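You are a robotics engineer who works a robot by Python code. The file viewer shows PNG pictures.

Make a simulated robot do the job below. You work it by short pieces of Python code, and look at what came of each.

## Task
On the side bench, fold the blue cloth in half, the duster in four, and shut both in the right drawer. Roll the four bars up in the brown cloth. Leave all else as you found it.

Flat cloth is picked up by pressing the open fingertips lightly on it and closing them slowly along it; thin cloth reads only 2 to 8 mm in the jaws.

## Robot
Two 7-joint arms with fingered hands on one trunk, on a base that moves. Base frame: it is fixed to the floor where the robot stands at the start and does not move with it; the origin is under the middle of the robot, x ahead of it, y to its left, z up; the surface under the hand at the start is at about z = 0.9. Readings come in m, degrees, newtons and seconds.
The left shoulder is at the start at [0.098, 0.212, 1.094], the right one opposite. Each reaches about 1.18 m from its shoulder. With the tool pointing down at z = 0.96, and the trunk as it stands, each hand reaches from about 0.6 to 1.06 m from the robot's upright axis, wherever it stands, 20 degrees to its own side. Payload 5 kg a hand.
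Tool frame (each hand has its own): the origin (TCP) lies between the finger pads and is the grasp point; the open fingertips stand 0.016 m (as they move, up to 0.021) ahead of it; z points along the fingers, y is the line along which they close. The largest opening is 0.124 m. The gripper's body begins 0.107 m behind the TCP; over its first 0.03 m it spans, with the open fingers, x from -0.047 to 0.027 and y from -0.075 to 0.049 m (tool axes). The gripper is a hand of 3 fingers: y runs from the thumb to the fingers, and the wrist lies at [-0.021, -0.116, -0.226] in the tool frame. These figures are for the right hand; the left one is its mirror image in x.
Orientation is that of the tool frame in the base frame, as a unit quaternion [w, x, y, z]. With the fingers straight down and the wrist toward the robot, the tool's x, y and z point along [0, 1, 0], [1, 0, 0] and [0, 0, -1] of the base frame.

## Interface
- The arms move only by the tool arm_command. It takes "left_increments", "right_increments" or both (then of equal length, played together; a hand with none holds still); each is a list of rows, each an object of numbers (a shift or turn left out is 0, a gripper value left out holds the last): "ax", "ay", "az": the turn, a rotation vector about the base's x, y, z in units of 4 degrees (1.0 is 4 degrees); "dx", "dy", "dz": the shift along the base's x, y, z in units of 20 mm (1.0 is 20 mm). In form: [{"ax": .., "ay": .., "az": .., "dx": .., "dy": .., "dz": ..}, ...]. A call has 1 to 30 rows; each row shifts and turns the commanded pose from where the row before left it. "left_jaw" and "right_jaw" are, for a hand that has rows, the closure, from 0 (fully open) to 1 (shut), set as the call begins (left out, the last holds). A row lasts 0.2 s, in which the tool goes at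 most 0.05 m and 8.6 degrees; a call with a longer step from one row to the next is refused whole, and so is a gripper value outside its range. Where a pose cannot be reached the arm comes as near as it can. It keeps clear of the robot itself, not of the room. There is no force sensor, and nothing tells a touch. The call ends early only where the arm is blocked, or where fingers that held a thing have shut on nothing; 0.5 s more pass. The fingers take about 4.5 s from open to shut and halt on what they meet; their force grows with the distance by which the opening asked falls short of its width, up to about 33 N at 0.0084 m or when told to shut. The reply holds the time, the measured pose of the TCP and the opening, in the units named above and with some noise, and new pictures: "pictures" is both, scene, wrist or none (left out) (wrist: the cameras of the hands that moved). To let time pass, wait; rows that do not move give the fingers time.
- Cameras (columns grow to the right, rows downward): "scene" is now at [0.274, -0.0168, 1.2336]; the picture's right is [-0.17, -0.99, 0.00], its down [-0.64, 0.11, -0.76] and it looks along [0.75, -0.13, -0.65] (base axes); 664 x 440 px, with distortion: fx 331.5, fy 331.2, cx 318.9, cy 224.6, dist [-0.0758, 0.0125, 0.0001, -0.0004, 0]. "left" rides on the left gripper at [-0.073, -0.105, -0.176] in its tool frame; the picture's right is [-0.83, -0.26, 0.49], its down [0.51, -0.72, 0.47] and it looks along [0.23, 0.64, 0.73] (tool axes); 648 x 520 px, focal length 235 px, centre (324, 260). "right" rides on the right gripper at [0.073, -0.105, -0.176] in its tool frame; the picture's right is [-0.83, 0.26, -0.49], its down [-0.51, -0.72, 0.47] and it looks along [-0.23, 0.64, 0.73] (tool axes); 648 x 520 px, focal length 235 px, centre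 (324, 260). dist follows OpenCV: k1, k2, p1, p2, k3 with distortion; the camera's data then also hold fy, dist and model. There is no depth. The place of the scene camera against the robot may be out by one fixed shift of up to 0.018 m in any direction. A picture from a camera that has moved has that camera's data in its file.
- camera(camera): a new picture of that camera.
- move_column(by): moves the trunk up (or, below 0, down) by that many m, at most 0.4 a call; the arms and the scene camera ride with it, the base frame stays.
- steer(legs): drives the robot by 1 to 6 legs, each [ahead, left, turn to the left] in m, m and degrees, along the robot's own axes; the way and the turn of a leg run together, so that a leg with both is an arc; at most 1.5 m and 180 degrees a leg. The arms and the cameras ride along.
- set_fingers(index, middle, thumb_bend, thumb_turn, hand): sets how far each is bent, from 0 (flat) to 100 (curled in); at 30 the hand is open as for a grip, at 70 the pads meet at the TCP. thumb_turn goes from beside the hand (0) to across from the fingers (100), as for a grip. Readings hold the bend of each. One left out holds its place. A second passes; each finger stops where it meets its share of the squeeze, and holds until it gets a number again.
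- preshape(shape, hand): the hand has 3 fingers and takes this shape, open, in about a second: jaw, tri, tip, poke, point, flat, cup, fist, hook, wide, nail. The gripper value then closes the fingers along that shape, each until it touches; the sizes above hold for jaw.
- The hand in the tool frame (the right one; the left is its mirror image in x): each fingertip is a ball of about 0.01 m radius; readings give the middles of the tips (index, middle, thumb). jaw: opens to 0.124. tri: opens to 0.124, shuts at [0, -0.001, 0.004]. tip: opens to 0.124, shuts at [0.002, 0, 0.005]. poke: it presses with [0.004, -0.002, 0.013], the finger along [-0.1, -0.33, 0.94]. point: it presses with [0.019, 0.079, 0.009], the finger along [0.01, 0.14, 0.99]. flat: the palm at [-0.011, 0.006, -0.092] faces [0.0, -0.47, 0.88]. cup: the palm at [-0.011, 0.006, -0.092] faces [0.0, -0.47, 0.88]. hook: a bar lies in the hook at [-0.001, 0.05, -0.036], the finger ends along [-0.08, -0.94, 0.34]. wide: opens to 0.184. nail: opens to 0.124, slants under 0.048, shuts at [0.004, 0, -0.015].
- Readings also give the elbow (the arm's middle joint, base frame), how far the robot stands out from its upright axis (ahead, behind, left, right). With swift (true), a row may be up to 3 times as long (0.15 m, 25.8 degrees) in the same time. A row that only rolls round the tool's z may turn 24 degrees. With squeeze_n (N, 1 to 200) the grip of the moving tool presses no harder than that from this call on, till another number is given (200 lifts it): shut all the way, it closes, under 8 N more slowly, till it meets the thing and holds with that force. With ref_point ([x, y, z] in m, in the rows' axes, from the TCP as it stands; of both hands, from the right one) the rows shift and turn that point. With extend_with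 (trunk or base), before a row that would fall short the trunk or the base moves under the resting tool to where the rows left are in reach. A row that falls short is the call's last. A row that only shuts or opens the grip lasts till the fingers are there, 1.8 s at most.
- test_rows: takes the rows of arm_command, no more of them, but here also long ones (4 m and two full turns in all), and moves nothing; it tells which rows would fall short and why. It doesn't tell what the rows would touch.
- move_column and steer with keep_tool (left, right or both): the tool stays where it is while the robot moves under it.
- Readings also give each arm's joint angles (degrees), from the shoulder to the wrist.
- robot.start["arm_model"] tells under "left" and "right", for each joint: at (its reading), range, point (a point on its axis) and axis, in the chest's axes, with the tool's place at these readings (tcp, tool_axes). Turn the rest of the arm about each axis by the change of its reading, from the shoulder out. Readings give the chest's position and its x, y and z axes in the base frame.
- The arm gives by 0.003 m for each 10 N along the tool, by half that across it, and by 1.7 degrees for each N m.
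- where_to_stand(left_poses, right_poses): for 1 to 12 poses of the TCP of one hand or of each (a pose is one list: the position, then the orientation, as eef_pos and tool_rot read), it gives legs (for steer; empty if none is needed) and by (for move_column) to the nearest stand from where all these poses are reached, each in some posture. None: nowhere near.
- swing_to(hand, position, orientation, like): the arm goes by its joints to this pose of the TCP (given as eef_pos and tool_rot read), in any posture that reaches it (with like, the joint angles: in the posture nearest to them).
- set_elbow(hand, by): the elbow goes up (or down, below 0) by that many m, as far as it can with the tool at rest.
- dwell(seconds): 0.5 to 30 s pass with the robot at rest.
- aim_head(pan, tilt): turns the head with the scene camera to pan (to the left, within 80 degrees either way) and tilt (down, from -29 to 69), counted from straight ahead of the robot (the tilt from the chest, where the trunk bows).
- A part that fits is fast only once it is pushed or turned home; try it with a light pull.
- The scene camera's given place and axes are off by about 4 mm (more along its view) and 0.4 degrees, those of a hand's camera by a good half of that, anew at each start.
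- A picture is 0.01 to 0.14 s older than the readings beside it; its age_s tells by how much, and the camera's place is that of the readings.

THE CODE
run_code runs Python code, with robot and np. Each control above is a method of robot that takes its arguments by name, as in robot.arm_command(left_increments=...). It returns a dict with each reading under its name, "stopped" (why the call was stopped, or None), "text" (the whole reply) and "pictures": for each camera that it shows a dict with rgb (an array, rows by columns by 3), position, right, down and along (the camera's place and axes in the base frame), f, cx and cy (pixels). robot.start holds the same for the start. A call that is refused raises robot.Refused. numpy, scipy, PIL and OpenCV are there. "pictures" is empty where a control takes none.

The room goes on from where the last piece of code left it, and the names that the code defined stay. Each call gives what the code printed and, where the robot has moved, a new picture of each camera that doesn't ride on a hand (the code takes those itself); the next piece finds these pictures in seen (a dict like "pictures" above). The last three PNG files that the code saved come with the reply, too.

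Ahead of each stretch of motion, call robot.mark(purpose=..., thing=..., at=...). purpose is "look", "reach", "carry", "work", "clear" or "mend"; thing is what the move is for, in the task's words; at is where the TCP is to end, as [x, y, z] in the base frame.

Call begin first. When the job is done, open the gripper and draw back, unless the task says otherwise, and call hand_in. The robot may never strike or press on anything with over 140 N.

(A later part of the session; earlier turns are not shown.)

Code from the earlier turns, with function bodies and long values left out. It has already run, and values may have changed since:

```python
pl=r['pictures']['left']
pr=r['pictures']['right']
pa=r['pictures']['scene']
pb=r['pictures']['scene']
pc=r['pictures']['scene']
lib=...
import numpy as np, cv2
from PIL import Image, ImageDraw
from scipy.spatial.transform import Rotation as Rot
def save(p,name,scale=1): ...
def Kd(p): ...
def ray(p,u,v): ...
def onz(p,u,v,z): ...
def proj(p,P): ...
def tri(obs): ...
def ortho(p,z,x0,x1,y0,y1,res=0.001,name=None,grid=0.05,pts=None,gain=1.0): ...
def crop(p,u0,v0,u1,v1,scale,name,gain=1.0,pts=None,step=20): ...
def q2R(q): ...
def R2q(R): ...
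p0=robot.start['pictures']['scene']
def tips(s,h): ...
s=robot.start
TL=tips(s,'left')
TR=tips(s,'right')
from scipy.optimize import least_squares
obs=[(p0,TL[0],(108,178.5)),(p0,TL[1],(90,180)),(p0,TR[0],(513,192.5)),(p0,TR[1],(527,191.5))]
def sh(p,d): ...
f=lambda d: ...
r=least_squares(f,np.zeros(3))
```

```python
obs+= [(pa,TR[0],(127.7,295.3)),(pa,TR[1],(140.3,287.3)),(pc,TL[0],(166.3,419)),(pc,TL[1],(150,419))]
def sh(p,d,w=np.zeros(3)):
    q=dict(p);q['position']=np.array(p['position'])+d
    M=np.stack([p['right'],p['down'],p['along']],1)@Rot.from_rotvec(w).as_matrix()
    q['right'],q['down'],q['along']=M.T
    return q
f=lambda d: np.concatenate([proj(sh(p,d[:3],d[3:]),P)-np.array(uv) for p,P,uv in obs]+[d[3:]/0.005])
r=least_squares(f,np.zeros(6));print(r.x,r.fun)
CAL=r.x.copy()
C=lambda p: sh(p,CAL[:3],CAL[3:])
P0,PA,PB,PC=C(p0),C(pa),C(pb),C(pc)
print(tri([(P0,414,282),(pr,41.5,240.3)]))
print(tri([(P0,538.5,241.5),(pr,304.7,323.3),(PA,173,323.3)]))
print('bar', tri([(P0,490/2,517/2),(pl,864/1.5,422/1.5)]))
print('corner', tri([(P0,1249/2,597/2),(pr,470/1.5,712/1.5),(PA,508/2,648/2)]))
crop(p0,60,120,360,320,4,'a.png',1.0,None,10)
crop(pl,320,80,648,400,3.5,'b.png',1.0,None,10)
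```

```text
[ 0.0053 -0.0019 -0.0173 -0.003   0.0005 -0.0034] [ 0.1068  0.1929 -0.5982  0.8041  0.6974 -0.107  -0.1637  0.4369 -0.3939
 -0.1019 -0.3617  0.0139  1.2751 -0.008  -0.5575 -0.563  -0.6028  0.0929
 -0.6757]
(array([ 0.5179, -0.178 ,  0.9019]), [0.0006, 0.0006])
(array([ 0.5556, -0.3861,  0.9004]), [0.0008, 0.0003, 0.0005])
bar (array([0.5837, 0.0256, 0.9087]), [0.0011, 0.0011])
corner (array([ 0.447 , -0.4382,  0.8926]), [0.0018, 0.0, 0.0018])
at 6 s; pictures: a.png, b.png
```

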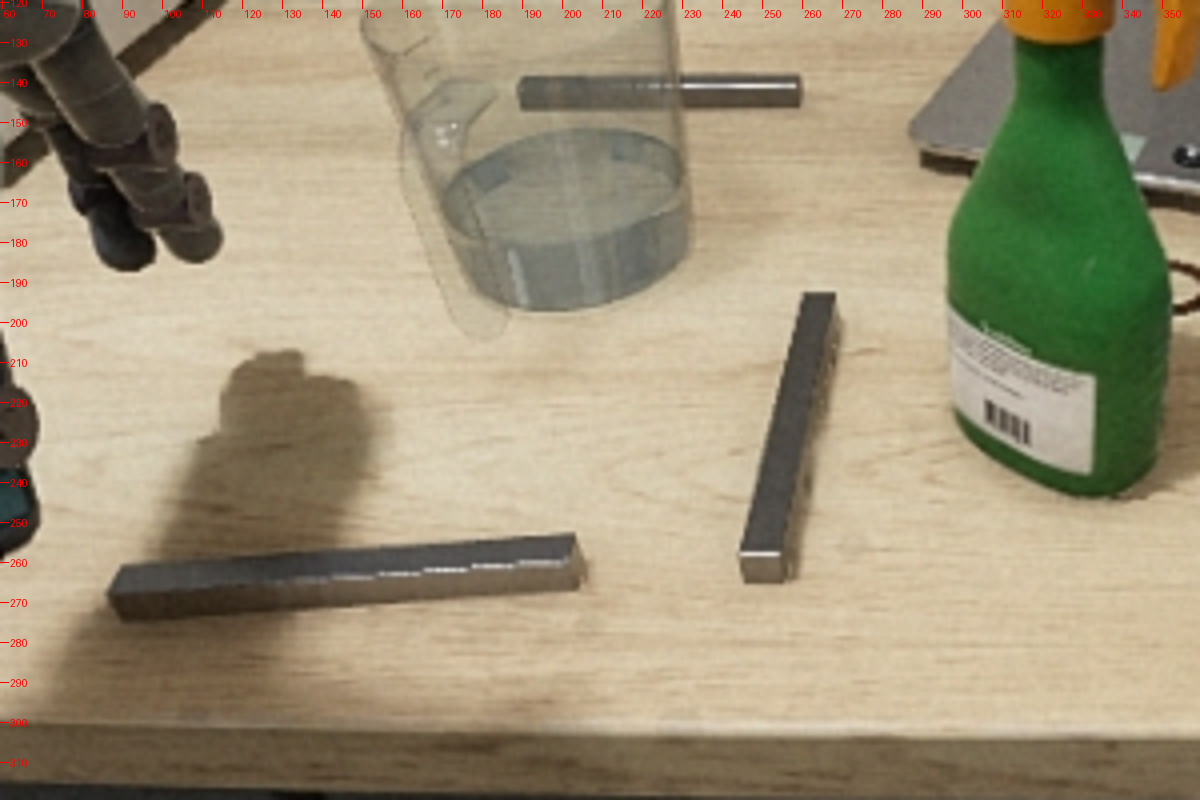

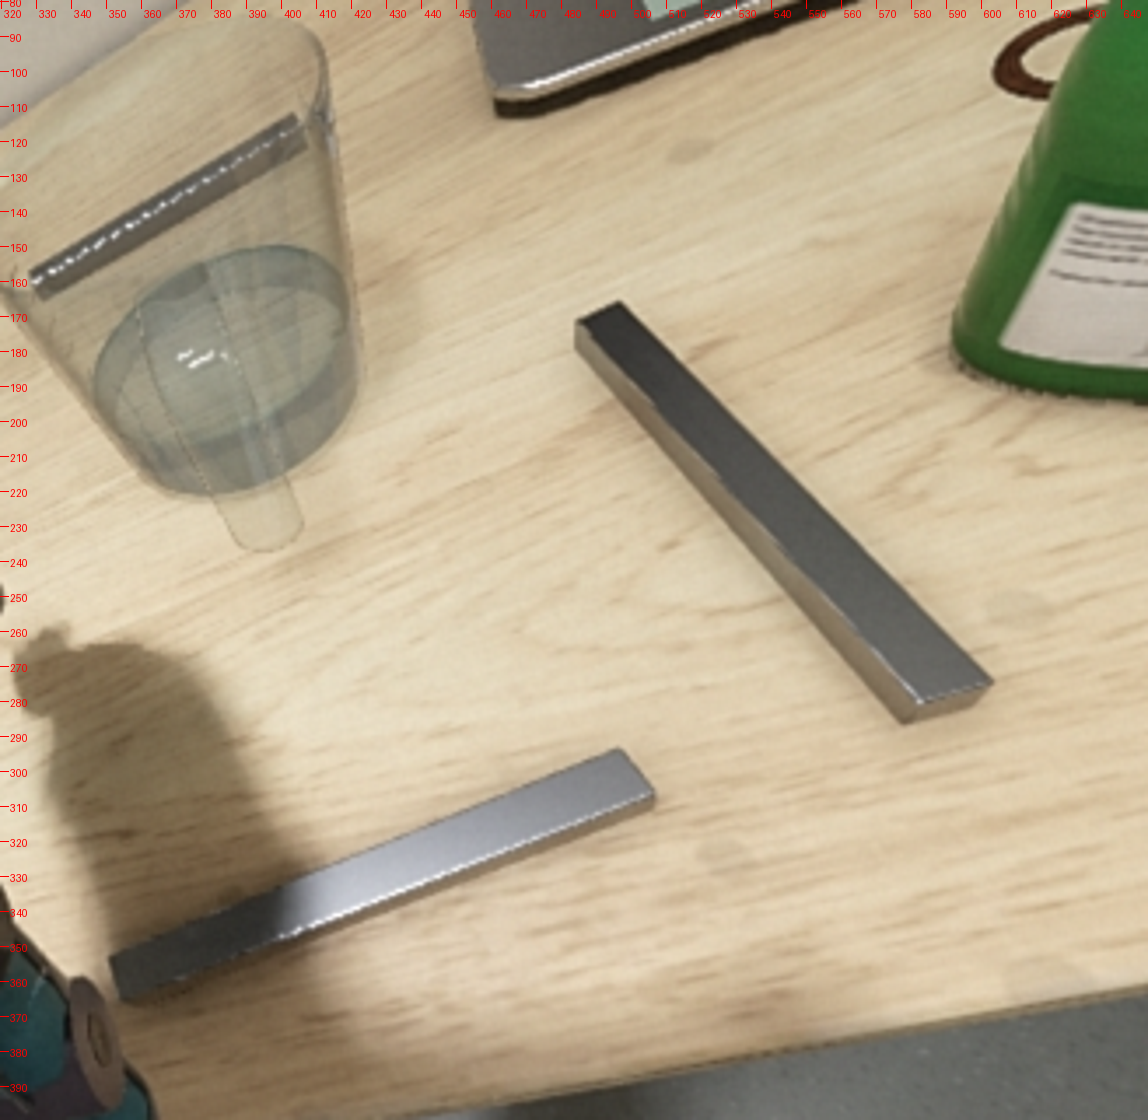

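```python
for n,a,b in [('b2 near-left top',(244.3,257.5),(581.5,280.3)),('b2 near-right top',(255,257.5),(603.5,274.3)),('b2 near-left bot',(245,265),(578.5,286.3)),('b2 far-left top',(260,192.5),(484,170.8)),('b2 far-right top',(268.3,192.5),(497,165.5)),
  ('b1 right far top',(203,252.7),(496.5,293.3)),('b1 right near top',(203.7,259),(506.7,306.3)),('b1 left far top',(89.8,260.7),(350.7,353.3)),('b1 left near top',(86.3,267.5),(353.5,365)),
  ('b3 right far top',(259.3,138),(404,111.7)),('b3 left far top',(189.3,138),(327.5,157))]:
    print(n,tri([(P0,*a),(pl,*b)]))
ZT=0.898
e=[onz(P0,u,v,ZT) for u,v in [(60,300.3),(200,302),(360,303.5),(500,302.5),(620,299.5)]]
e=np.array(e);print(e); k=np.polyfit(e[:,1],e[:,0],1);print(k,np.degrees(np.arctan(k[0])))
print([onz(pl,u,v,ZT) for u,v in [(648,362.5),(427,399.5),(70,461)]])
print([onz(pr,u,v,ZT) for u,v in [(20,290),(245,439)]])
print('shelf fr',tri([(PC,651.5,238.5),(PA,214/2,191/2)]),tri([(PC,650.5,246),(PA,215/2,205/2)]))
print('back corner',onz(P0,928/2,221/2,ZT),onz(PC,1085/2,720/2,ZT))
print('microwave', onz(PB,1165/2,541/2,ZT+.01),onz(PB,1020/2,462/2,ZT+.01),onz(P0,238/2,232/2,ZT+.01))
print('left end', onz(PB,765/2,455/2,ZT))
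```

```text
b2 near-left top (array([0.5812, 0.0253, 0.9137]), [0.0005, 0.0005])
b2 near-right top (array([0.5787, 0.0119, 0.9139]), [0.0005, 0.0005])
b2 near-left bot (array([0.58  , 0.0256, 0.9022]), [0.0004, 0.0004])
b2 far-left top (array([0.7269, 0.0002, 0.9124]), [0.0013, 0.0013])
b2 far-right top (array([ 0.724 , -0.0129,  0.9125]), [0.001, 0.001])
b1 right far top (array([0.6001, 0.0786, 0.9123]), [0.0002, 0.0002])
b1 right near top (array([0.5881, 0.078 , 0.9113]), [0.0017, 0.0017])
b1 left far top (array([0.6097, 0.2272, 0.9108]), [0.0012, 0.0012])
b1 left near top (array([0.5981, 0.2283, 0.9104]), [0.0016, 0.0016])
b3 right far top (array([ 0.9253, -0.0042,  0.9132]), [0.0017, 0.0017])
b3 left far top (array([0.9547, 0.1414, 0.912 ]), [0.0016, 0.0016])
[[ 0.5595  0.2507  0.898 ]
 [ 0.5324  0.0791  0.898 ]
 [ 0.5003 -0.1054  0.898 ]
 [ 0.4718 -0.2704  0.898 ]
 [ 0.446  -0.4257  0.898 ]]
[0.1689 0.518 ] 9.584569438220802
[array([0.5212, 0.0324, 0.898 ]), array([0.5479, 0.1788, 0.898 ]), array([0.6595, 0.8049, 0.898 ])]
[array([ 0.4856, -0.1939,  0.898 ]), array([ 0.4534, -0.3728,  0.898 ])]
shelf fr (array([ 0.823 , -0.5798,  1.2098]), [0.002, 0.002]) (array([ 0.8173, -0.5731,  1.1976]), [0.0019, 0.0019])
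back corner [ 1.0382 -0.5306  0.898 ] [ 1.0054 -0.5301  0.898 ]
microwave [0.8714 0.4078 0.908 ] [0.8773 0.5886 0.908 ] [1.1238 0.3368 0.908 ]
left end [0.6113 0.726  0.898 ]
at 6 s; pictures: none, as the robot has not moved
```

```python
lib2=r'''
TH=np.radians(-9.58); BO=np.array([0.444,-0.438,0.]); BU=np.array([np.cos(TH),np.sin(TH),0]); BV=np.array([-np.sin(TH),np.cos(TH),0]); BZ=np.array([0,0,1.])
BM=np.stack([BU,BV,BZ],1)
def W(*b):
    b=np.array(b[0] if len(b)==1 else b,float); return BO+b@BM.T
def B(P): return (np.asarray(P,float)-BO)@BM
def toB(p):
    q=dict(p);q['position']=B(p['position'])
    for k in('right','down','along'): q[k]=np.array(p[k])@BM
    return q
'''
open('lib.py','a').write(lib2); exec(lib2)
ZT=0.900
ortho(toB(P0),ZT,-0.1,0.65,-0.15,1.05,0.001,'a.png')
ortho(toB(PB),ZT,-0.1,0.65,0.55,1.55,0.001,'b.png')
ortho(toB(pl),ZT,-0.1,0.65,0.3,1.55,0.001,'c.png')
print('robot',B([0,0,0]),'L',B(s['left_eef_pos']),'R',B(s['right_eef_pos']))
print('shelf fr',B([0.823,-0.5798,1.21]))
for n,uv in [('fl',(393,234.5)),('backleft floor',(393,223))]: print(n,B(onz(PC,*uv,1.21)))
def onu(p,u,v,uu):
    o,w=ray(toB(p),u,v); return o+w*(uu-o[0])/w[0]
print(onu(PC,393,234.5,0.40),onu(PC,389,195.5,0.6),onu(PC,575,197,0.6),onu(PC,393,223,0.6))
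print('white shelf',onu(PC,390,122,0.42),onu(PC,388,148,0.6))
print('spray top',tri([(toB(P0),741/2,181/2),(toB(PC),888/2,742/2)]), tri([(toB(P0),588/2,203/2),(toB(PC),728/2,738/2)]))
```

```text
robot [-0.5107  0.358   0.    ] L [0.0781 0.676  0.9796] R [0.1032 0.0687 0.9412]
shelf fr [ 0.3973 -0.0767  1.21  ]
fl [0.3898 0.3713 1.21  ]
backleft floor [0.6383 0.3584 1.21  ]
[0.4    0.3707 1.2088] [0.6    0.3715 1.2802] [ 0.6    -0.0559  1.2813] [0.6    0.3605 1.2132]
white shelf [0.42   0.3792 1.4184] [0.6    0.3758 1.3945]
spray top (array([0.1023, 0.3334, 1.1076]), [0.001, 0.001]) (array([0.1424, 0.4134, 1.0814]), [0.0005, 0.0005])
at 6 s; pictures: a.png, b.png, c.png
```

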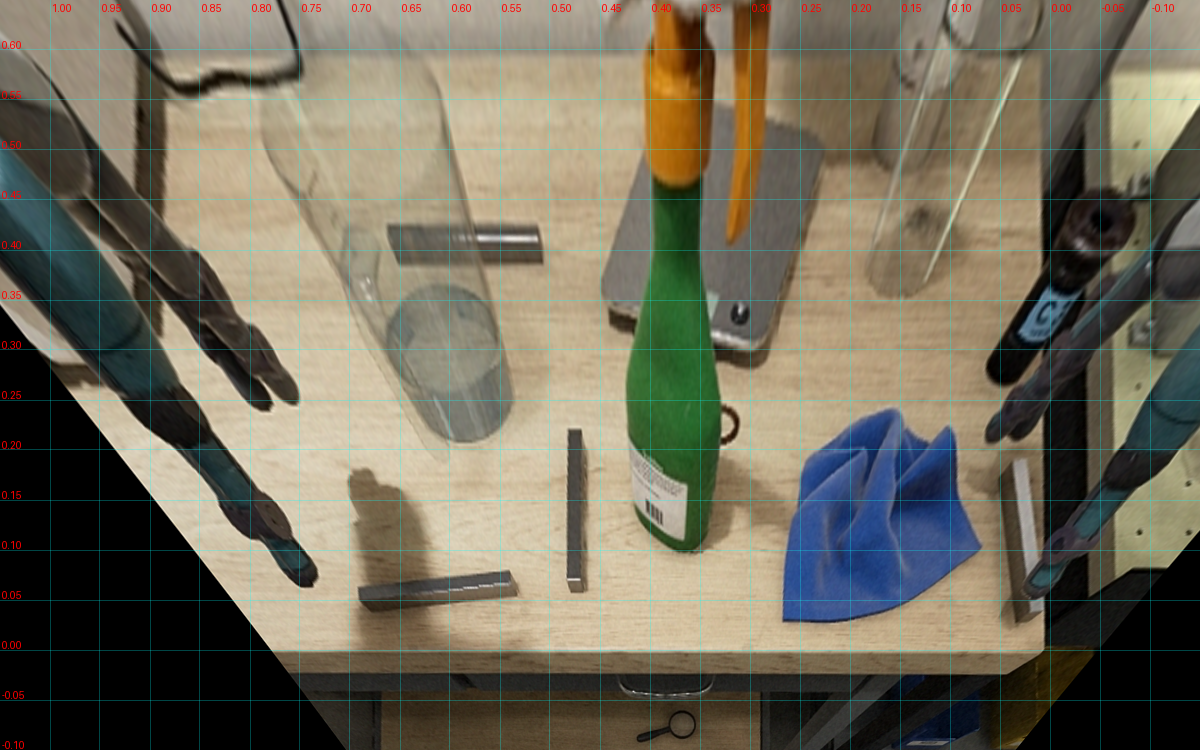

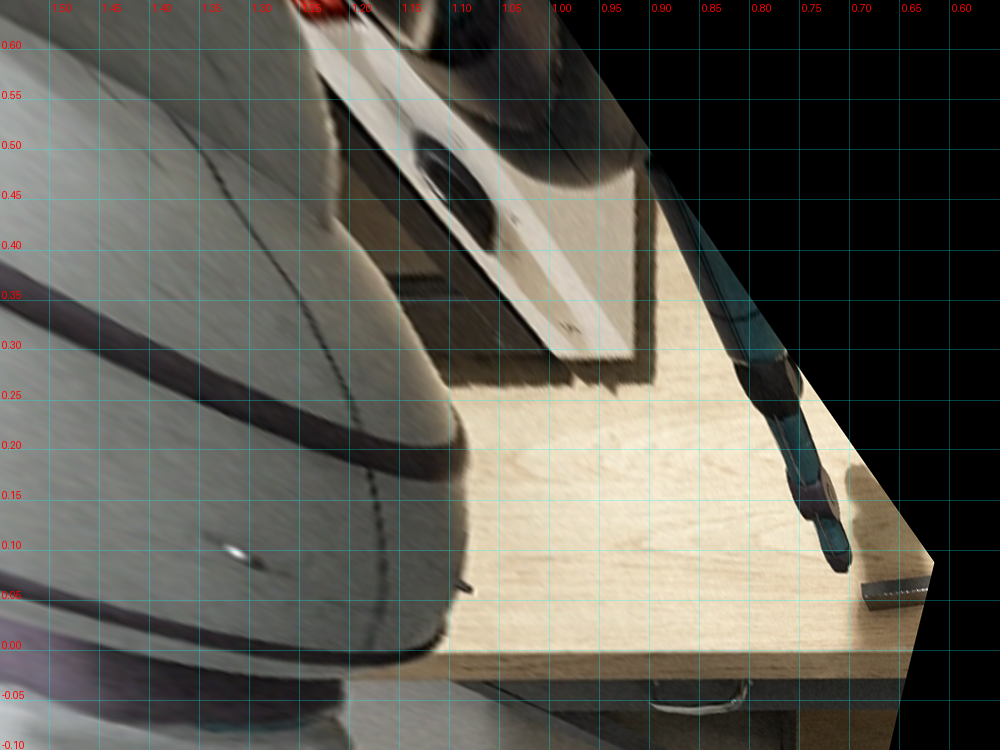

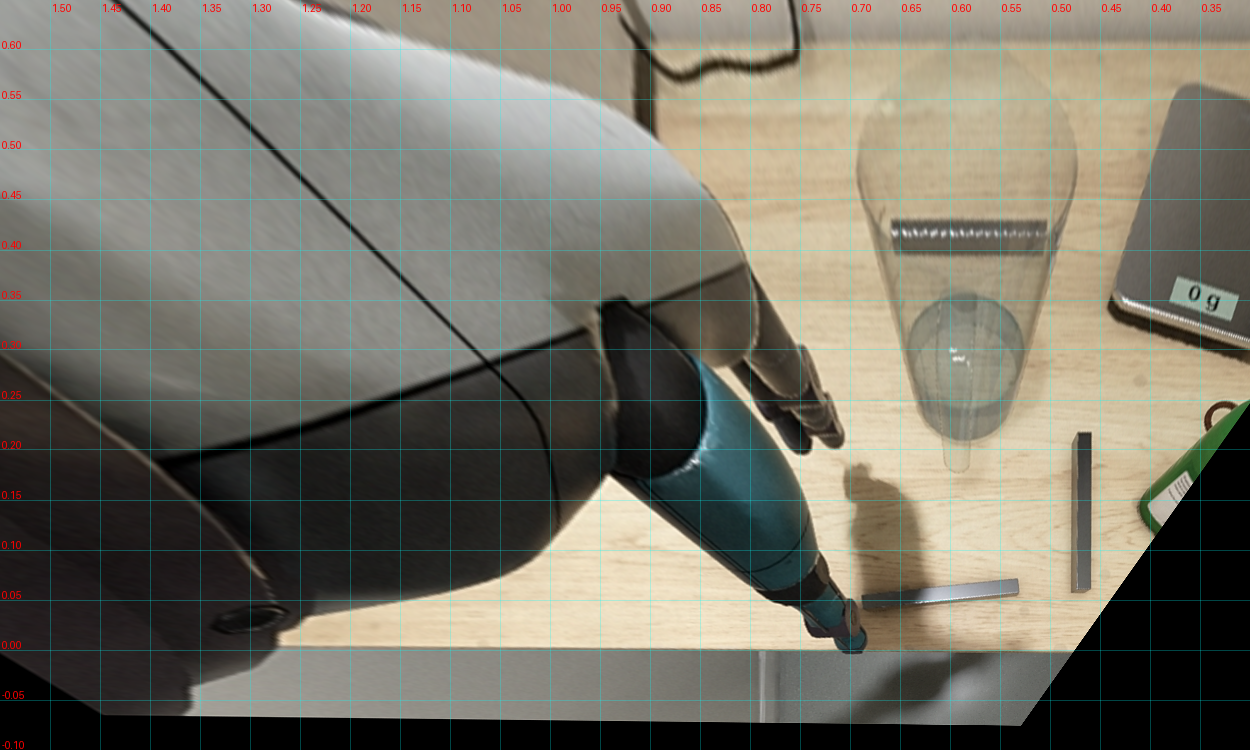

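```python
print('left wall', onu(PC,45,150,0.6), B(onz(PB,600/2,778/2,0.05)), B(onz(PB,440/2,797/2,0.05)))
robot.mark(purpose="look", thing="duster and brown cloth on the shelf", at=[0.5572,-0.3874,1.18])
st=robot.move_column(by=0.24); print(st['text'])
```

```text
left wall [0.6    1.3931 1.4191] [-0.2164  1.4252  0.05  ] [-0.542   1.4335  0.05  ]
time_s: 9.7
left_eef_pos: [0.6347, 0.2158, 1.2181]
left_tool_rot: [-0.001, 0.709, 0.705, -0.005]
left_gripper_width: 0.1238
left_shape: jaw
left_bend: [30.0, 30.0, 30.0, 97.0]
left_fingertips: [[-0.0092, 0.0709, 0.0045], [0.0162, 0.0721, 0.005], [-0.0001, -0.0715, 0.0019]]
left_joint angles: [77.7, 50.4, -40.2, 124.1, 56.2, -102.5, 52.4]
left_elbow: [0.3339, 0.5659, 1.21]
right_eef_pos: [0.5587, -0.388, 1.1794]
right_tool_rot: [-0.003, 0.709, 0.705, -0.001]
right_gripper_width: 0.1238
right_shape: jaw
right_bend: [30.0, 30.0, 30.0, 97.0]
right_fingertips: [[0.0091, 0.0714, 0.0038], [-0.0158, 0.0721, 0.0059], [0.0, -0.0721, 0.0019]]
right_joint angles: [9.5, 108.8, 6.2, 129.8, 74.9, -52.0, 53.7]
right_elbow: [0.0899, -0.6628, 1.4911]
trunk travel left (down, up): [-0.522, 0.041]
robot x, y, heading: [0.0013, 0.0024, 0.2]
stands out: [0.73, 0.26, 0.66, 0.76]
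chest position: [0.0186, -0.0003, 1.3435]
chest axes: [[0.9617, 0.0002, -0.2742], [-0.0001, 1.0, 0.0002], [0.2742, -0.0001, 0.9617]]
head pan, tilt: [0.0, 5.1]
at 10 s; pictures: scene
```

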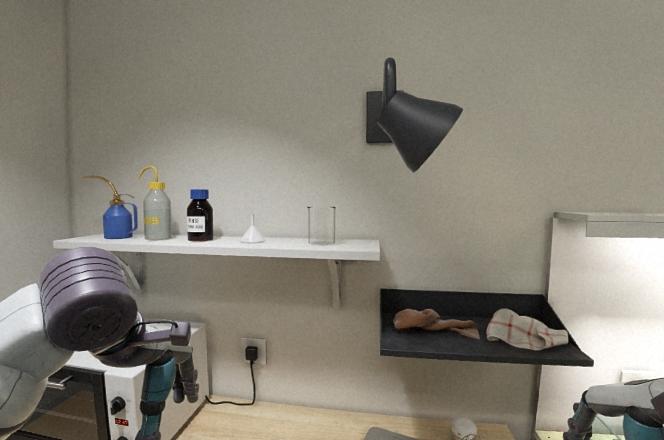

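```python
pd=seen['scene'];PD=C(pd)
print({k:v for k,v in pd.items() if k!='rgb'})
crop(pd,370,280,600,375,5.5,'a.png',1.5,None,10)
ortho(toB(PD),1.21,0.3,0.7,-0.15,0.45,0.0005,'b.png',gain=1.5)
print('shelf fr',tri([(toB(PC),651.5,238.5),(toB(PA),214/2,191/2),(toB(PD),593.5,361)]))
print('shelf fl',tri([(toB(PC),393,234.5),(toB(PD),380.3,349.5)]))
print('lamp',onu(PD,415,172,0.45),onu(PD,462,107,0.45))
lib3=r'''
AM=robot.start['arm_model']
def fk(h,q,chest):
    m=AM[h];R=np.eye(3);t=np.zeros(3);pts=[]
    for i in range(7):
        p=np.array(m['point'][i]);a=np.array(m['axis'][i]);a=a/np.linalg.norm(a)
        pts.append(R@p+t)
        Ri=Rot.from_rotvec(a*np.radians(q[i]-m['at'][i])).as_matrix()
        t=t+R@(p-Ri@p);R=R@Ri
    pts.append(R@np.array(m['tcp'])+t);Rt=R@np.array(m['tool_axes']).T
    cp,ca=chest;ca=np.array(ca).T
    return np.array(pts)@ca.T+np.array(cp),ca@Rt
def chest(s): return (s['chest position'],s['chest axes'])
def tips(s,h):
    R=q2R(s[h+'_tool_rot']); return np.array(s[h+'_eef_pos'])+R.apply(np.array(s[h+'_fingertips']))
'''
open('lib.py','a').write(lib3); exec(lib3)
for h in('left','right'):
    P,R=fk(h,st[h+'_joint angles'],chest(st));print(P,R)
```

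```text
{'position': array([ 0.1916, -0.0002,  1.5657]), 'right': array([ 0.0009, -1.    , -0.0002]), 'down': array([-0.0898,  0.0001, -0.996 ]), 'along': array([ 0.996 ,  0.0009, -0.0898]), 'f': 331.5, 'cx': 318.9, 'cy': 224.6, 'fy': 331.2, 'dist': array([-0.0758,  0.0125,  0.0001, -0.0004,  0.    ]), 'model': 'radial', 'age_s': 0.031}
shelf fr (array([ 0.3841, -0.0688,  1.2105]), [0.0029, 0.0019, 0.0013])
shelf fl (array([0.3827, 0.3708, 1.2108]), [0.0008, 0.0008])
lamp [0.45   0.3013 1.598 ] [0.45   0.2034 1.7391]
[[0.0378 0.1276 1.338 ]
 [0.0378 0.2114 1.3381]
 [0.1185 0.3221 1.2948]
 [0.3352 0.5653 1.2097]
 [0.417  0.4708 1.2847]
 [0.5213 0.2388 1.4443]
 [0.5539 0.2384 1.4001]
 [0.6348 0.2159 1.2177]] [[ 0.0046  1.     -0.0097]
 [ 1.     -0.0046 -0.0045]
 [-0.0045 -0.0097 -1.    ]]
[[ 0.0378 -0.1283  1.338 ]
 [ 0.0379 -0.212   1.338 ]
 [ 0.043  -0.3479  1.3838]
 [ 0.091  -0.6637  1.4907]
 [ 0.2202 -0.5995  1.4694]
 [ 0.4438 -0.4095  1.4057]
 [ 0.4766 -0.4095  1.3615]
 [ 0.5584 -0.3875  1.1795]] [[ 0.0044  1.     -0.0059]
 [ 1.     -0.0043  0.0049]
 [ 0.0049 -0.0059 -1.    ]]
at 10 s; pictures: a.png, b.png
```

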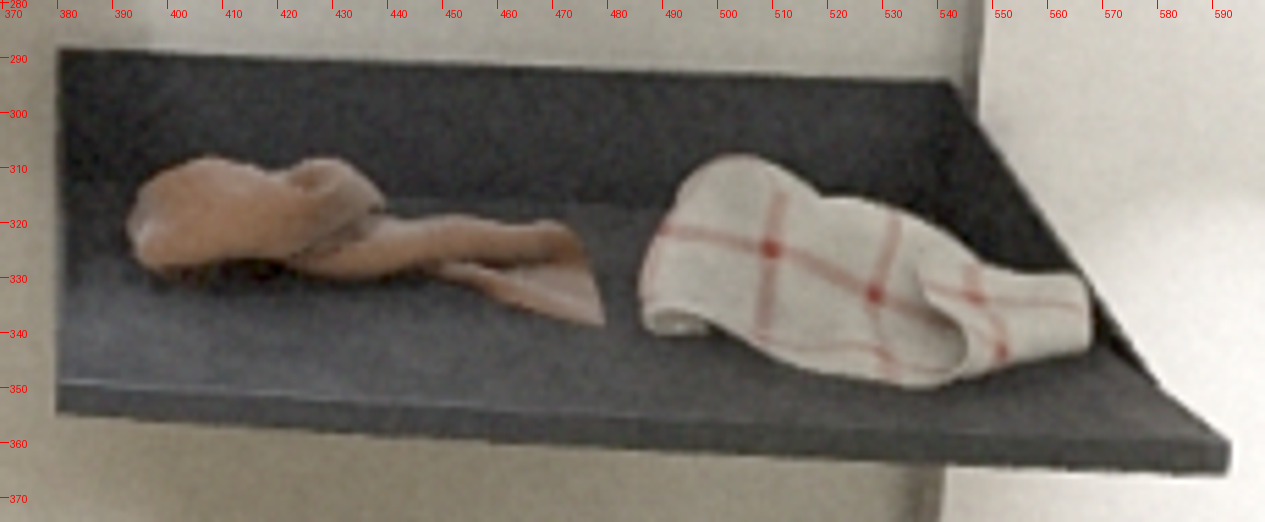

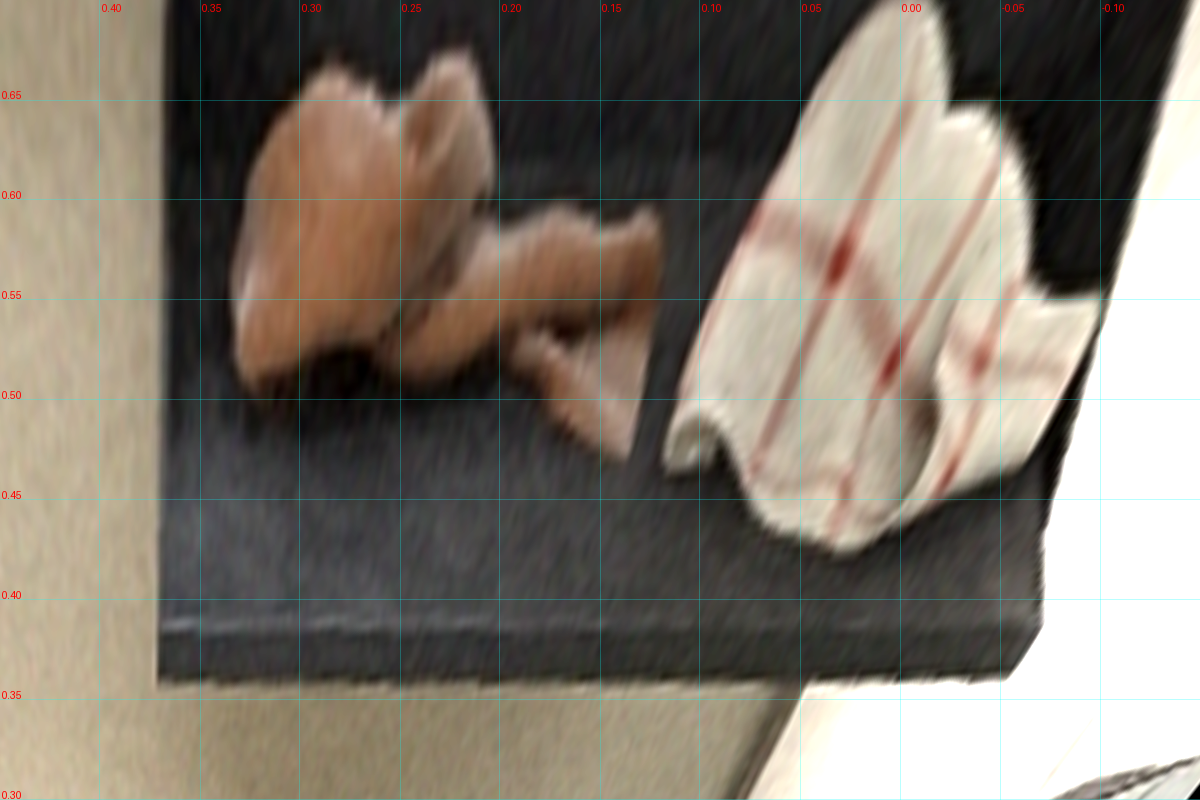

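```python
lib4=r'''
R0=Rot.from_matrix(np.stack([BV,BU,-BZ],1))
def ori(yaw=0,pitch=0,roll=0):
    # bench frame: yaw about up; pitch tips the fingers forward (toward tool y); roll tips the fingers toward tool x
    return Rot.from_rotvec(BZ*np.radians(yaw))*R0*Rot.from_rotvec([-np.radians(pitch),0,0])*Rot.from_rotvec([0,np.radians(roll),0])
CMD={}
def sync(s,hs=('left','right')):
    for h in hs: CMD[h]=(np.array(s[h+'_eef_pos'],float),q2R(s[h+'_tool_rot']))
def path(h,wps,n,ease=True,smooth=0.0):
    # wps: list of (bench pos, Rot or None); returns n poses along the polyline, corners rounded
    P=[CMD[h][0]];R=[CMD[h][1]]
    for p,r in wps:
        P.append(W(p) if p is not None else P[-1]);R.append(r if r is not None else R[-1])
    P=np.array(P)
    d=[max(np.linalg.norm(P[i+1]-P[i]),(R[i+1]*R[i].inv()).magnitude()*0.3,1e-6) for i in range(len(P)-1)]
    S=np.r_[0,np.cumsum(d)];S/=S[-1]
    t=np.arange(1,n+1)/n
    if ease: t=0.5*t+0.5*(0.5-0.5*np.cos(np.pi*t))
    from scipy.spatial.transform import Slerp
    sl=Slerp(S,Rot.concatenate(R));out=[]
    for x in t:
        x=min(x,1.);w=min(smooth,x,1-x);xs=np.linspace(x-w,x+w,9)
        out.append((np.array([np.interp(xs,S,P[:,k]).mean() for k in range(3)]),sl(x)))
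    return out
def rows(h,poses):
    p,r=CMD[h];out=[]
    for P,R in poses:
        d=(P-p)/0.02;a=np.degrees((R*r.inv()).as_rotvec())/4
        out.append(dict(dx=float(d[0]),dy=float(d[1]),dz=float(d[2]),ax=float(a[0]),ay=float(a[1]),az=float(a[2])));p,r=P,R
    return out
def show(s,hs=('left','right')):
    if s.get('stopped'): print('STOPPED:',s['stopped'])
    for h in hs:
        e=(q2R(s[h+'_tool_rot'])*CMD[h][1].inv()).magnitude()
        print(h,'B',B(s[h+'_eef_pos']),'err',(np.array(s[h+'_eef_pos'])-CMD[h][0])@BM*1000,'deg %.1f'%np.degrees(e),'w',s[h+'_gripper_width'],'q',s[h+'_joint angles'],'elb',B(s[h+'_elbow']))
def play(L=None,R=None,test=False,quiet=False,**kw):
    global st
    a={}
    if L is not None: a['left_increments']=rows('left',L)
    if R is not None: a['right_increments']=rows('right',R)
    if test:
        r=robot.test_rows(**a);print(r['text']);return r
    st=robot.arm_command(**a,**kw)
    if L is not None: CMD['left']=L[-1]
    if R is not None: CMD['right']=R[-1]
    if not quiet or st.get('stopped'): show(st,[h for h,x in(('left',L),('right',R)) if x is not None])
    if st.get('stopped'): sync(st,[h for h,x in(('left',L),('right',R)) if x is not None])
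    return st
def go(L=None,R=None,n=None,v=0.03,smooth=0.1,ease=True,**kw):
    if n is None:
        n=1
        for h,w in(('left',L),('right',R)):
            if w is None: continue
            ps=[CMD[h]]+path(h,w,40,False,smooth)
            d=sum(max(np.linalg.norm(b[0]-a[0])/v,np.degrees((b[1]*a[1].inv()).magnitude())/6) for a,b in zip(ps,ps[1:]))
            n=max(n,int(np.ceil(d)))
        n=min(n,30)
    return play(path('left',L,n,ease,smooth) if L else None,path('right',R,n,ease,smooth) if R else None,**kw)
def mark(purpose,thing,b): robot.mark(purpose=purpose,thing=thing,at=[round(float(x),4) for x in W(b)])
def cam(c):
    p=robot.camera(camera=c)['pictures'][c]
    return toB(C(p) if c=='scene' else p)
def dirv(a): return np.array([np.cos(np.radians(a)),np.sin(np.radians(a)),0])
'''
open('lib.py','a').write(lib4); exec(lib4)
robot.mark(purpose="look", thing="blue cloth", at=[0.5587,-0.388,1.18])
st=robot.aim_head(pan=-25,tilt=52); sync(st); S1=toB(C(st['pictures']['scene']))
ortho(S1,0.902,-0.05,0.35,-0.05,0.45,0.0005,'a.png')
go(L=[((0.0,0.35,1.15),ori(-25)),((0.07,0.243,0.95),ori(-25)),((0.07,0.243,0.915),ori(-25))],R=[((0.125,0.108,0.915),ori(55))],test=True)
```

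```text
every row is in reach
left fingertips at the last pose, as now bent (base frame): [[0.607, -0.258, 0.912], [0.621, -0.238, 0.911], [0.494, -0.17, 0.914]]
right fingertips at the last pose, as now bent (base frame): [[0.628, -0.295, 0.912], [0.647, -0.312, 0.911], [0.535, -0.404, 0.914]]
at 11 s; pictures: scene, a.png
```

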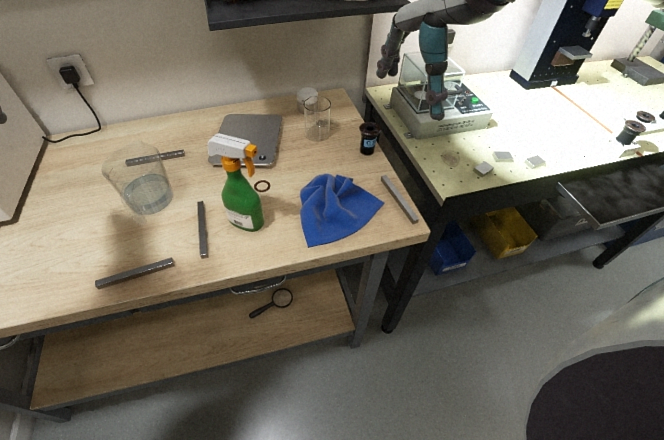

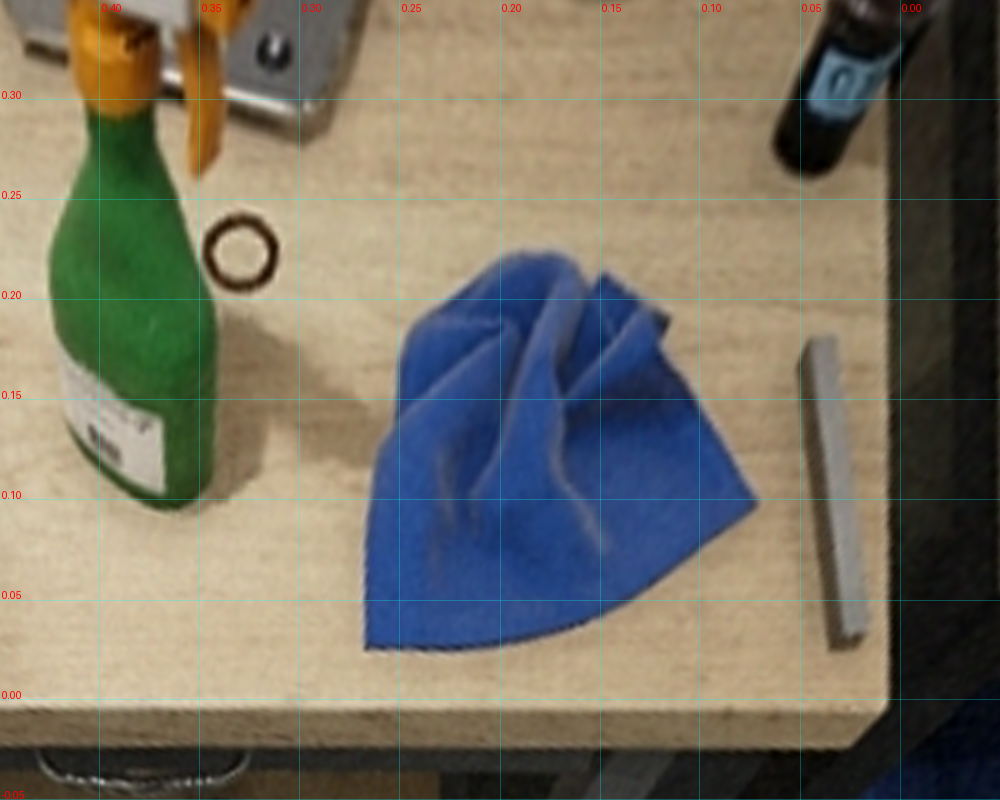

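```python
print('trigger',tri([(toB(P0),352,141),(S1,249.5,175.5)]))
gL=np.array([0.069,0.247,0]); gR=np.array([0.123,0.110,0])
mark('reach','blue cloth',gL+[0,0,0.95])
go(L=[((0.02,0.40,1.21),ori(-5)),((0.04,0.255,1.14),ori(-13)),(gL+[0,0,0.95],ori(-13))],R=[((0.115,0.08,1.05),ori(45)),(gR+[0,0,0.95],ori(48))],n=22,left_jaw=0.68,right_jaw=0.68)
print(st['text'])
WL=cam('left');WR=cam('right')
crop(WL,150,120,560,480,2.6,'a.png',1.0,B(tips(st,'left')));crop(WR,90,120,500,480,2.6,'b.png',1.4,B(tips(st,'right')))
```

```text
trigger (array([0.101 , 0.3504, 1.0532]), [0.0011, 0.0011])
left B [0.069  0.2457 0.9507] err [-0.0295 -1.2951  0.7   ] deg 0.3 w 0.0395 q [81.2, 14.8, -86.9, 112.4, 31.5, -84.7, 73.5] elb [-0.1011  0.7305  1.146 ]
right B [0.1218 0.1099 0.9506] err [-1.1921 -0.0955  0.6   ] deg 0.4 w 0.0395 q [-33.9, 115.7, 16.7, 116.4, 84.3, -14.3, 7.6] elb [-0.1838 -0.2339  1.453 ]
time_s: 16.3
left_eef_pos: [0.5529, -0.2072, 0.9507]
left_tool_rot: [0.001, 0.83, 0.557, -0.001]
left_gripper_width: 0.0395
left_shape: jaw
left_bend: [57.0, 57.0, 57.0, 100.0]
left_fingertips: [[-0.0072, 0.0294, 0.0046], [0.0154, 0.029, 0.0048], [0.0002, -0.0303, 0.0024]]
left_joint angles: [81.2, 14.8, -86.9, 112.4, 31.5, -84.7, 73.5]
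left_elbow: [0.4659, 0.2991, 1.146]
right_eef_pos: [0.5824, -0.3499, 0.9506]
right_tool_rot: [0.0, 0.432, 0.902, -0.001]
right_gripper_width: 0.0395
right_shape: jaw
right_bend: [57.0, 57.0, 57.0, 100.0]
right_fingertips: [[0.0081, 0.0284, 0.0052], [-0.0154, 0.0286, 0.0053], [0.0002, -0.0316, 0.0038]]
right_joint angles: [-33.9, 115.7, 16.7, 116.4, 84.3, -14.3, 7.6]
right_elbow: [0.2238, -0.638, 1.453]
left joints allow a turn about the tool's z of: [230.0, -100.0]
right joints allow a turn about the tool's z of: [0.0, 0.0]
trunk travel left (down, up): [-0.522, 0.041]
robot x, y, heading: [0.0011, 0.0024, 0.2]
stands out: [0.66, 0.26, 0.37, 0.73]
chest position: [0.0167, -0.0, 1.3444]
chest axes: [[0.9628, 0.0, -0.2703], [0.0, 1.0, 0.0], [0.2703, 0.0, 0.9628]]
head pan, tilt: [-25.1, 52.0]
at 16 s; pictures: scene, a.png, b.png
```

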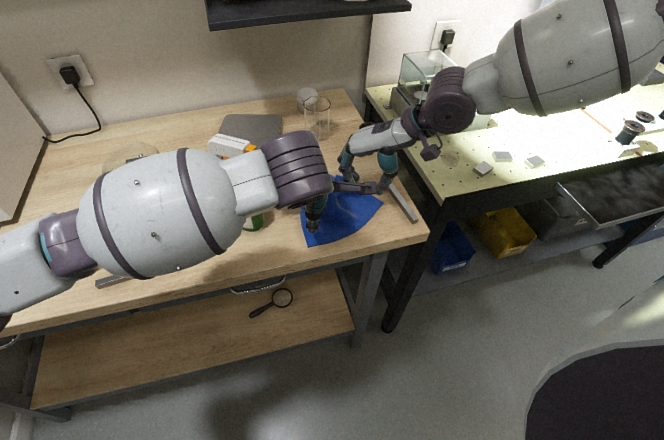

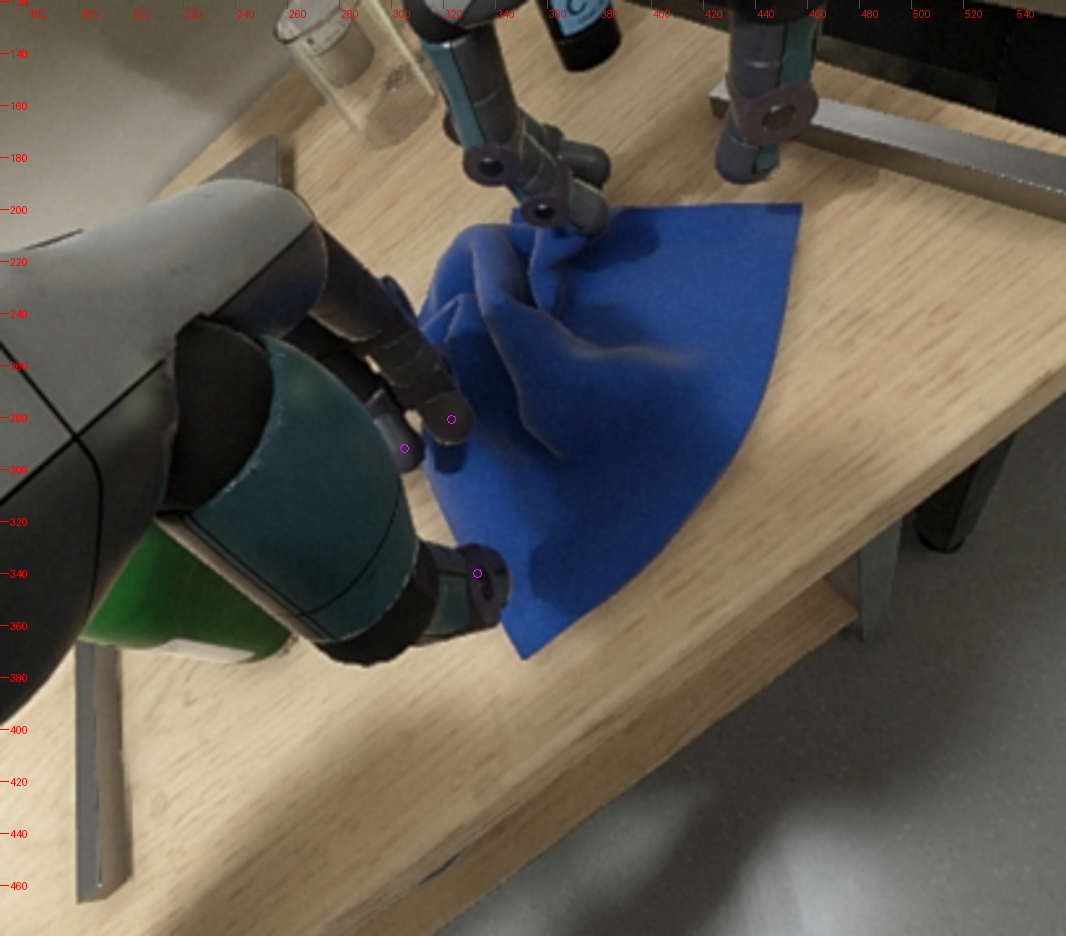

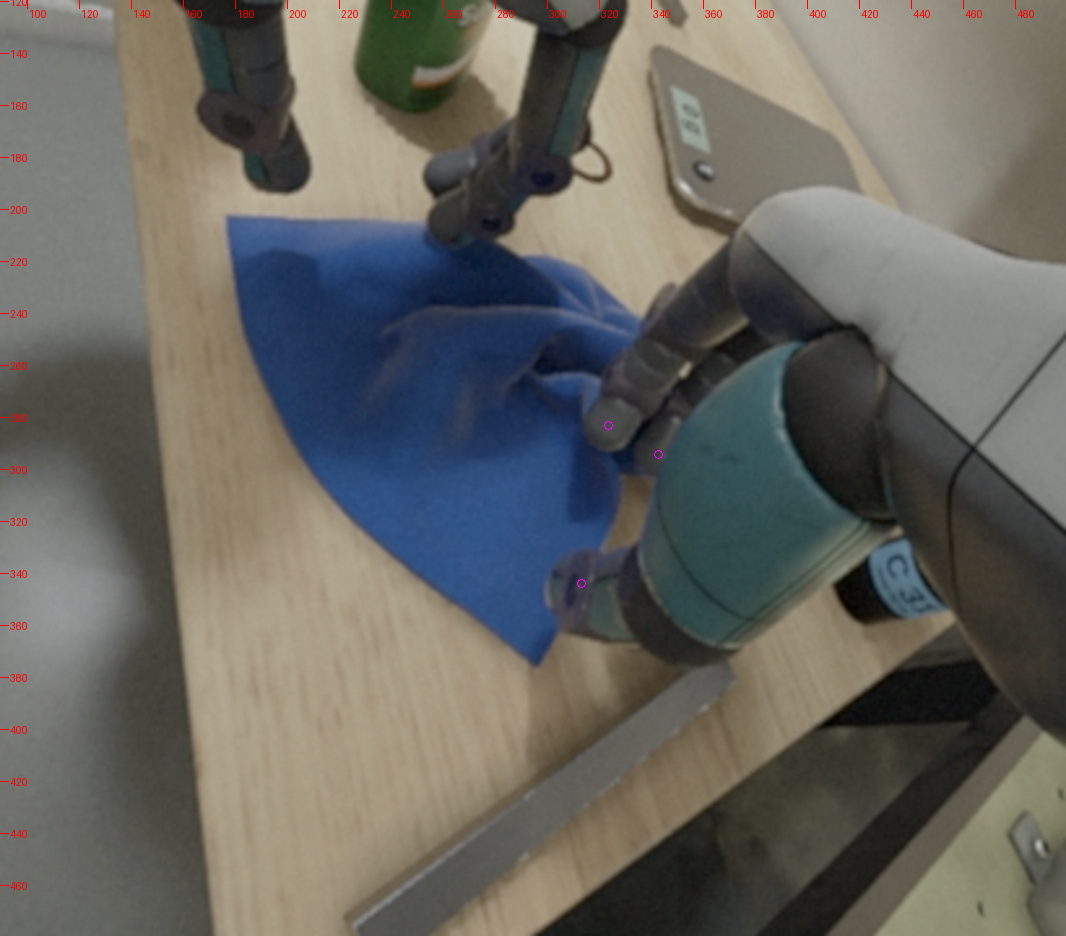

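```python
print(tri([(WL,351.2,373.5),(WR,176.7,202.3)]))
print(tri([(WL,458,197.3),(WR,296.5,375.7)]))
print(B(tips(st,'left')),B(tips(st,'right')))
print('R index seen by L',proj(WL,B(tips(st,'right'))),'L tips seen by R',proj(WR,B(tips(st,'left'))))
print(onz(WL,351.2,373.5,0.901),onz(WR,296.5,375.7,0.901))
```

```text
(array([0.0281, 0.2695, 0.8968]), [0.0013, 0.0013])
(array([0.0986, 0.0666, 0.9018]), [0.0, 0.0])
[[0.0961 0.2322 0.9461]
 [0.1006 0.2543 0.9459]
 [0.0395 0.2525 0.9483]] [[0.1346 0.1365 0.9453]
 [0.1523 0.1211 0.9453]
 [0.1007 0.0864 0.9469]]
R index seen by L [[375.2403 200.1513]
 [376.6634 184.1964]
 [436.2159 178.7711]] L tips seen by R [[260.5403 203.6169]
 [259.0097 187.3243]
 [194.8456 181.3256]]
[0.0254 0.2676 0.901 ] [0.0989 0.0666 0.901 ]
at 16 s; pictures: none, as the robot has not moved
```

```python
mark('reach','blue cloth',gL+[0,0,0.915])
go(L=[(gL+[0,0.001,0.915],None)],R=[(gR+[0.001,-0.001,0.915],None)],n=5)
for h in('left','right'): print(st[h+'_fingertips'],st[h+'_bend'])
WL=cam('left');WR=cam('right')
crop(WL,250,150,520,420,3.5,'a.png',1.2);crop(WR,130,150,400,420,3.5,'b.png',1.5)
```

```text
left B [0.0688 0.2468 0.9158] err [-0.2126 -1.2104  0.8   ] deg 0.4 w 0.0396 q [79.6, 15.1, -89.1, 110.8, 28.9, -82.1, 74.1] elb [-0.1075  0.7325  1.131 ]
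right B [0.1236 0.1093 0.9169] err [-0.366  0.3    1.9  ] deg 0.4 w 0.0395 q [-40.1, 116.3, 19.3, 114.5, 77.2, -11.8, 13.2] elb [-0.1692 -0.2283  1.4359]
[[-0.0072, 0.0294, 0.0046], [0.0154, 0.029, 0.0048], [0.0002, -0.0303, 0.0024]] [57.0, 57.0, 57.0, 100.0]
[[0.0081, 0.0284, 0.0052], [-0.0146, 0.0292, 0.0041], [0.0002, -0.0316, 0.0038]] [57.0, 58.0, 57.0, 100.0]
at 18 s; pictures: scene, a.png, b.png
```

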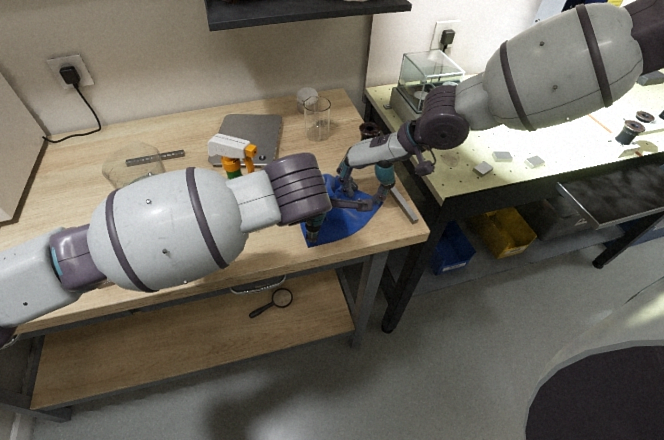

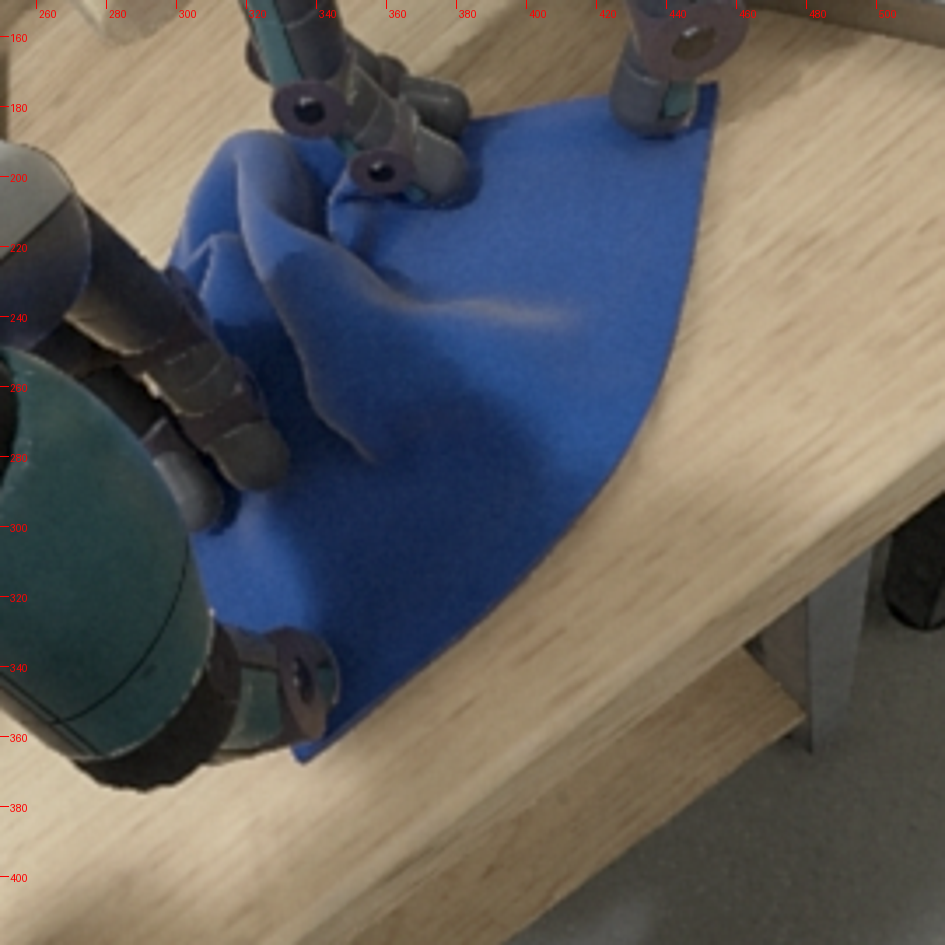

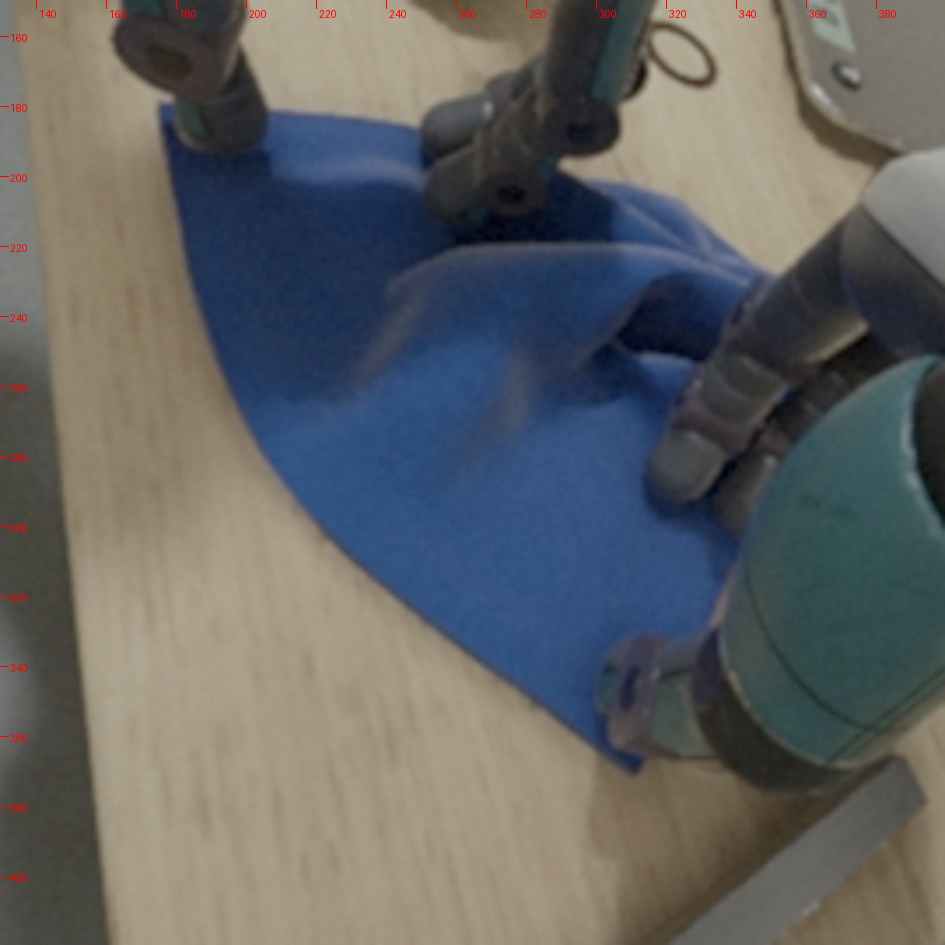

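```python
go(L=[(gL+[0,0.001,0.9112],None)],R=[(gR+[0.001,-0.001,0.9143],None)],n=2)
for h in('left','right'): print(st[h+'_fingertips'],st[h+'_bend'])
```

```text
left B [0.0686 0.2469 0.915 ] err [-0.4264 -1.1451  3.8   ] deg 0.5 w 0.0384 q [79.4, 15.1, -89.1, 110.7, 28.9, -82.0, 74.1] elb [-0.1081  0.7312  1.131 ]
right B [0.1236 0.1095 0.9165] err [-0.3993  0.4972  2.2   ] deg 0.3 w 0.0393 q [-40.4, 116.1, 19.6, 114.4, 76.7, -11.8, 13.6] elb [-0.169  -0.2292  1.4339]
[[-0.0072, 0.0294, 0.0046], [0.0155, 0.0305, 0.0054], [-0.0002, -0.0298, 0.0047]] [57.0, 57.0, 58.0, 100.0]
[[0.0081, 0.0284, 0.0052], [-0.0147, 0.0289, 0.0049], [0.0002, -0.0316, 0.0038]] [57.0, 57.0, 57.0, 100.0]
at 19 s; pictures: scene
```

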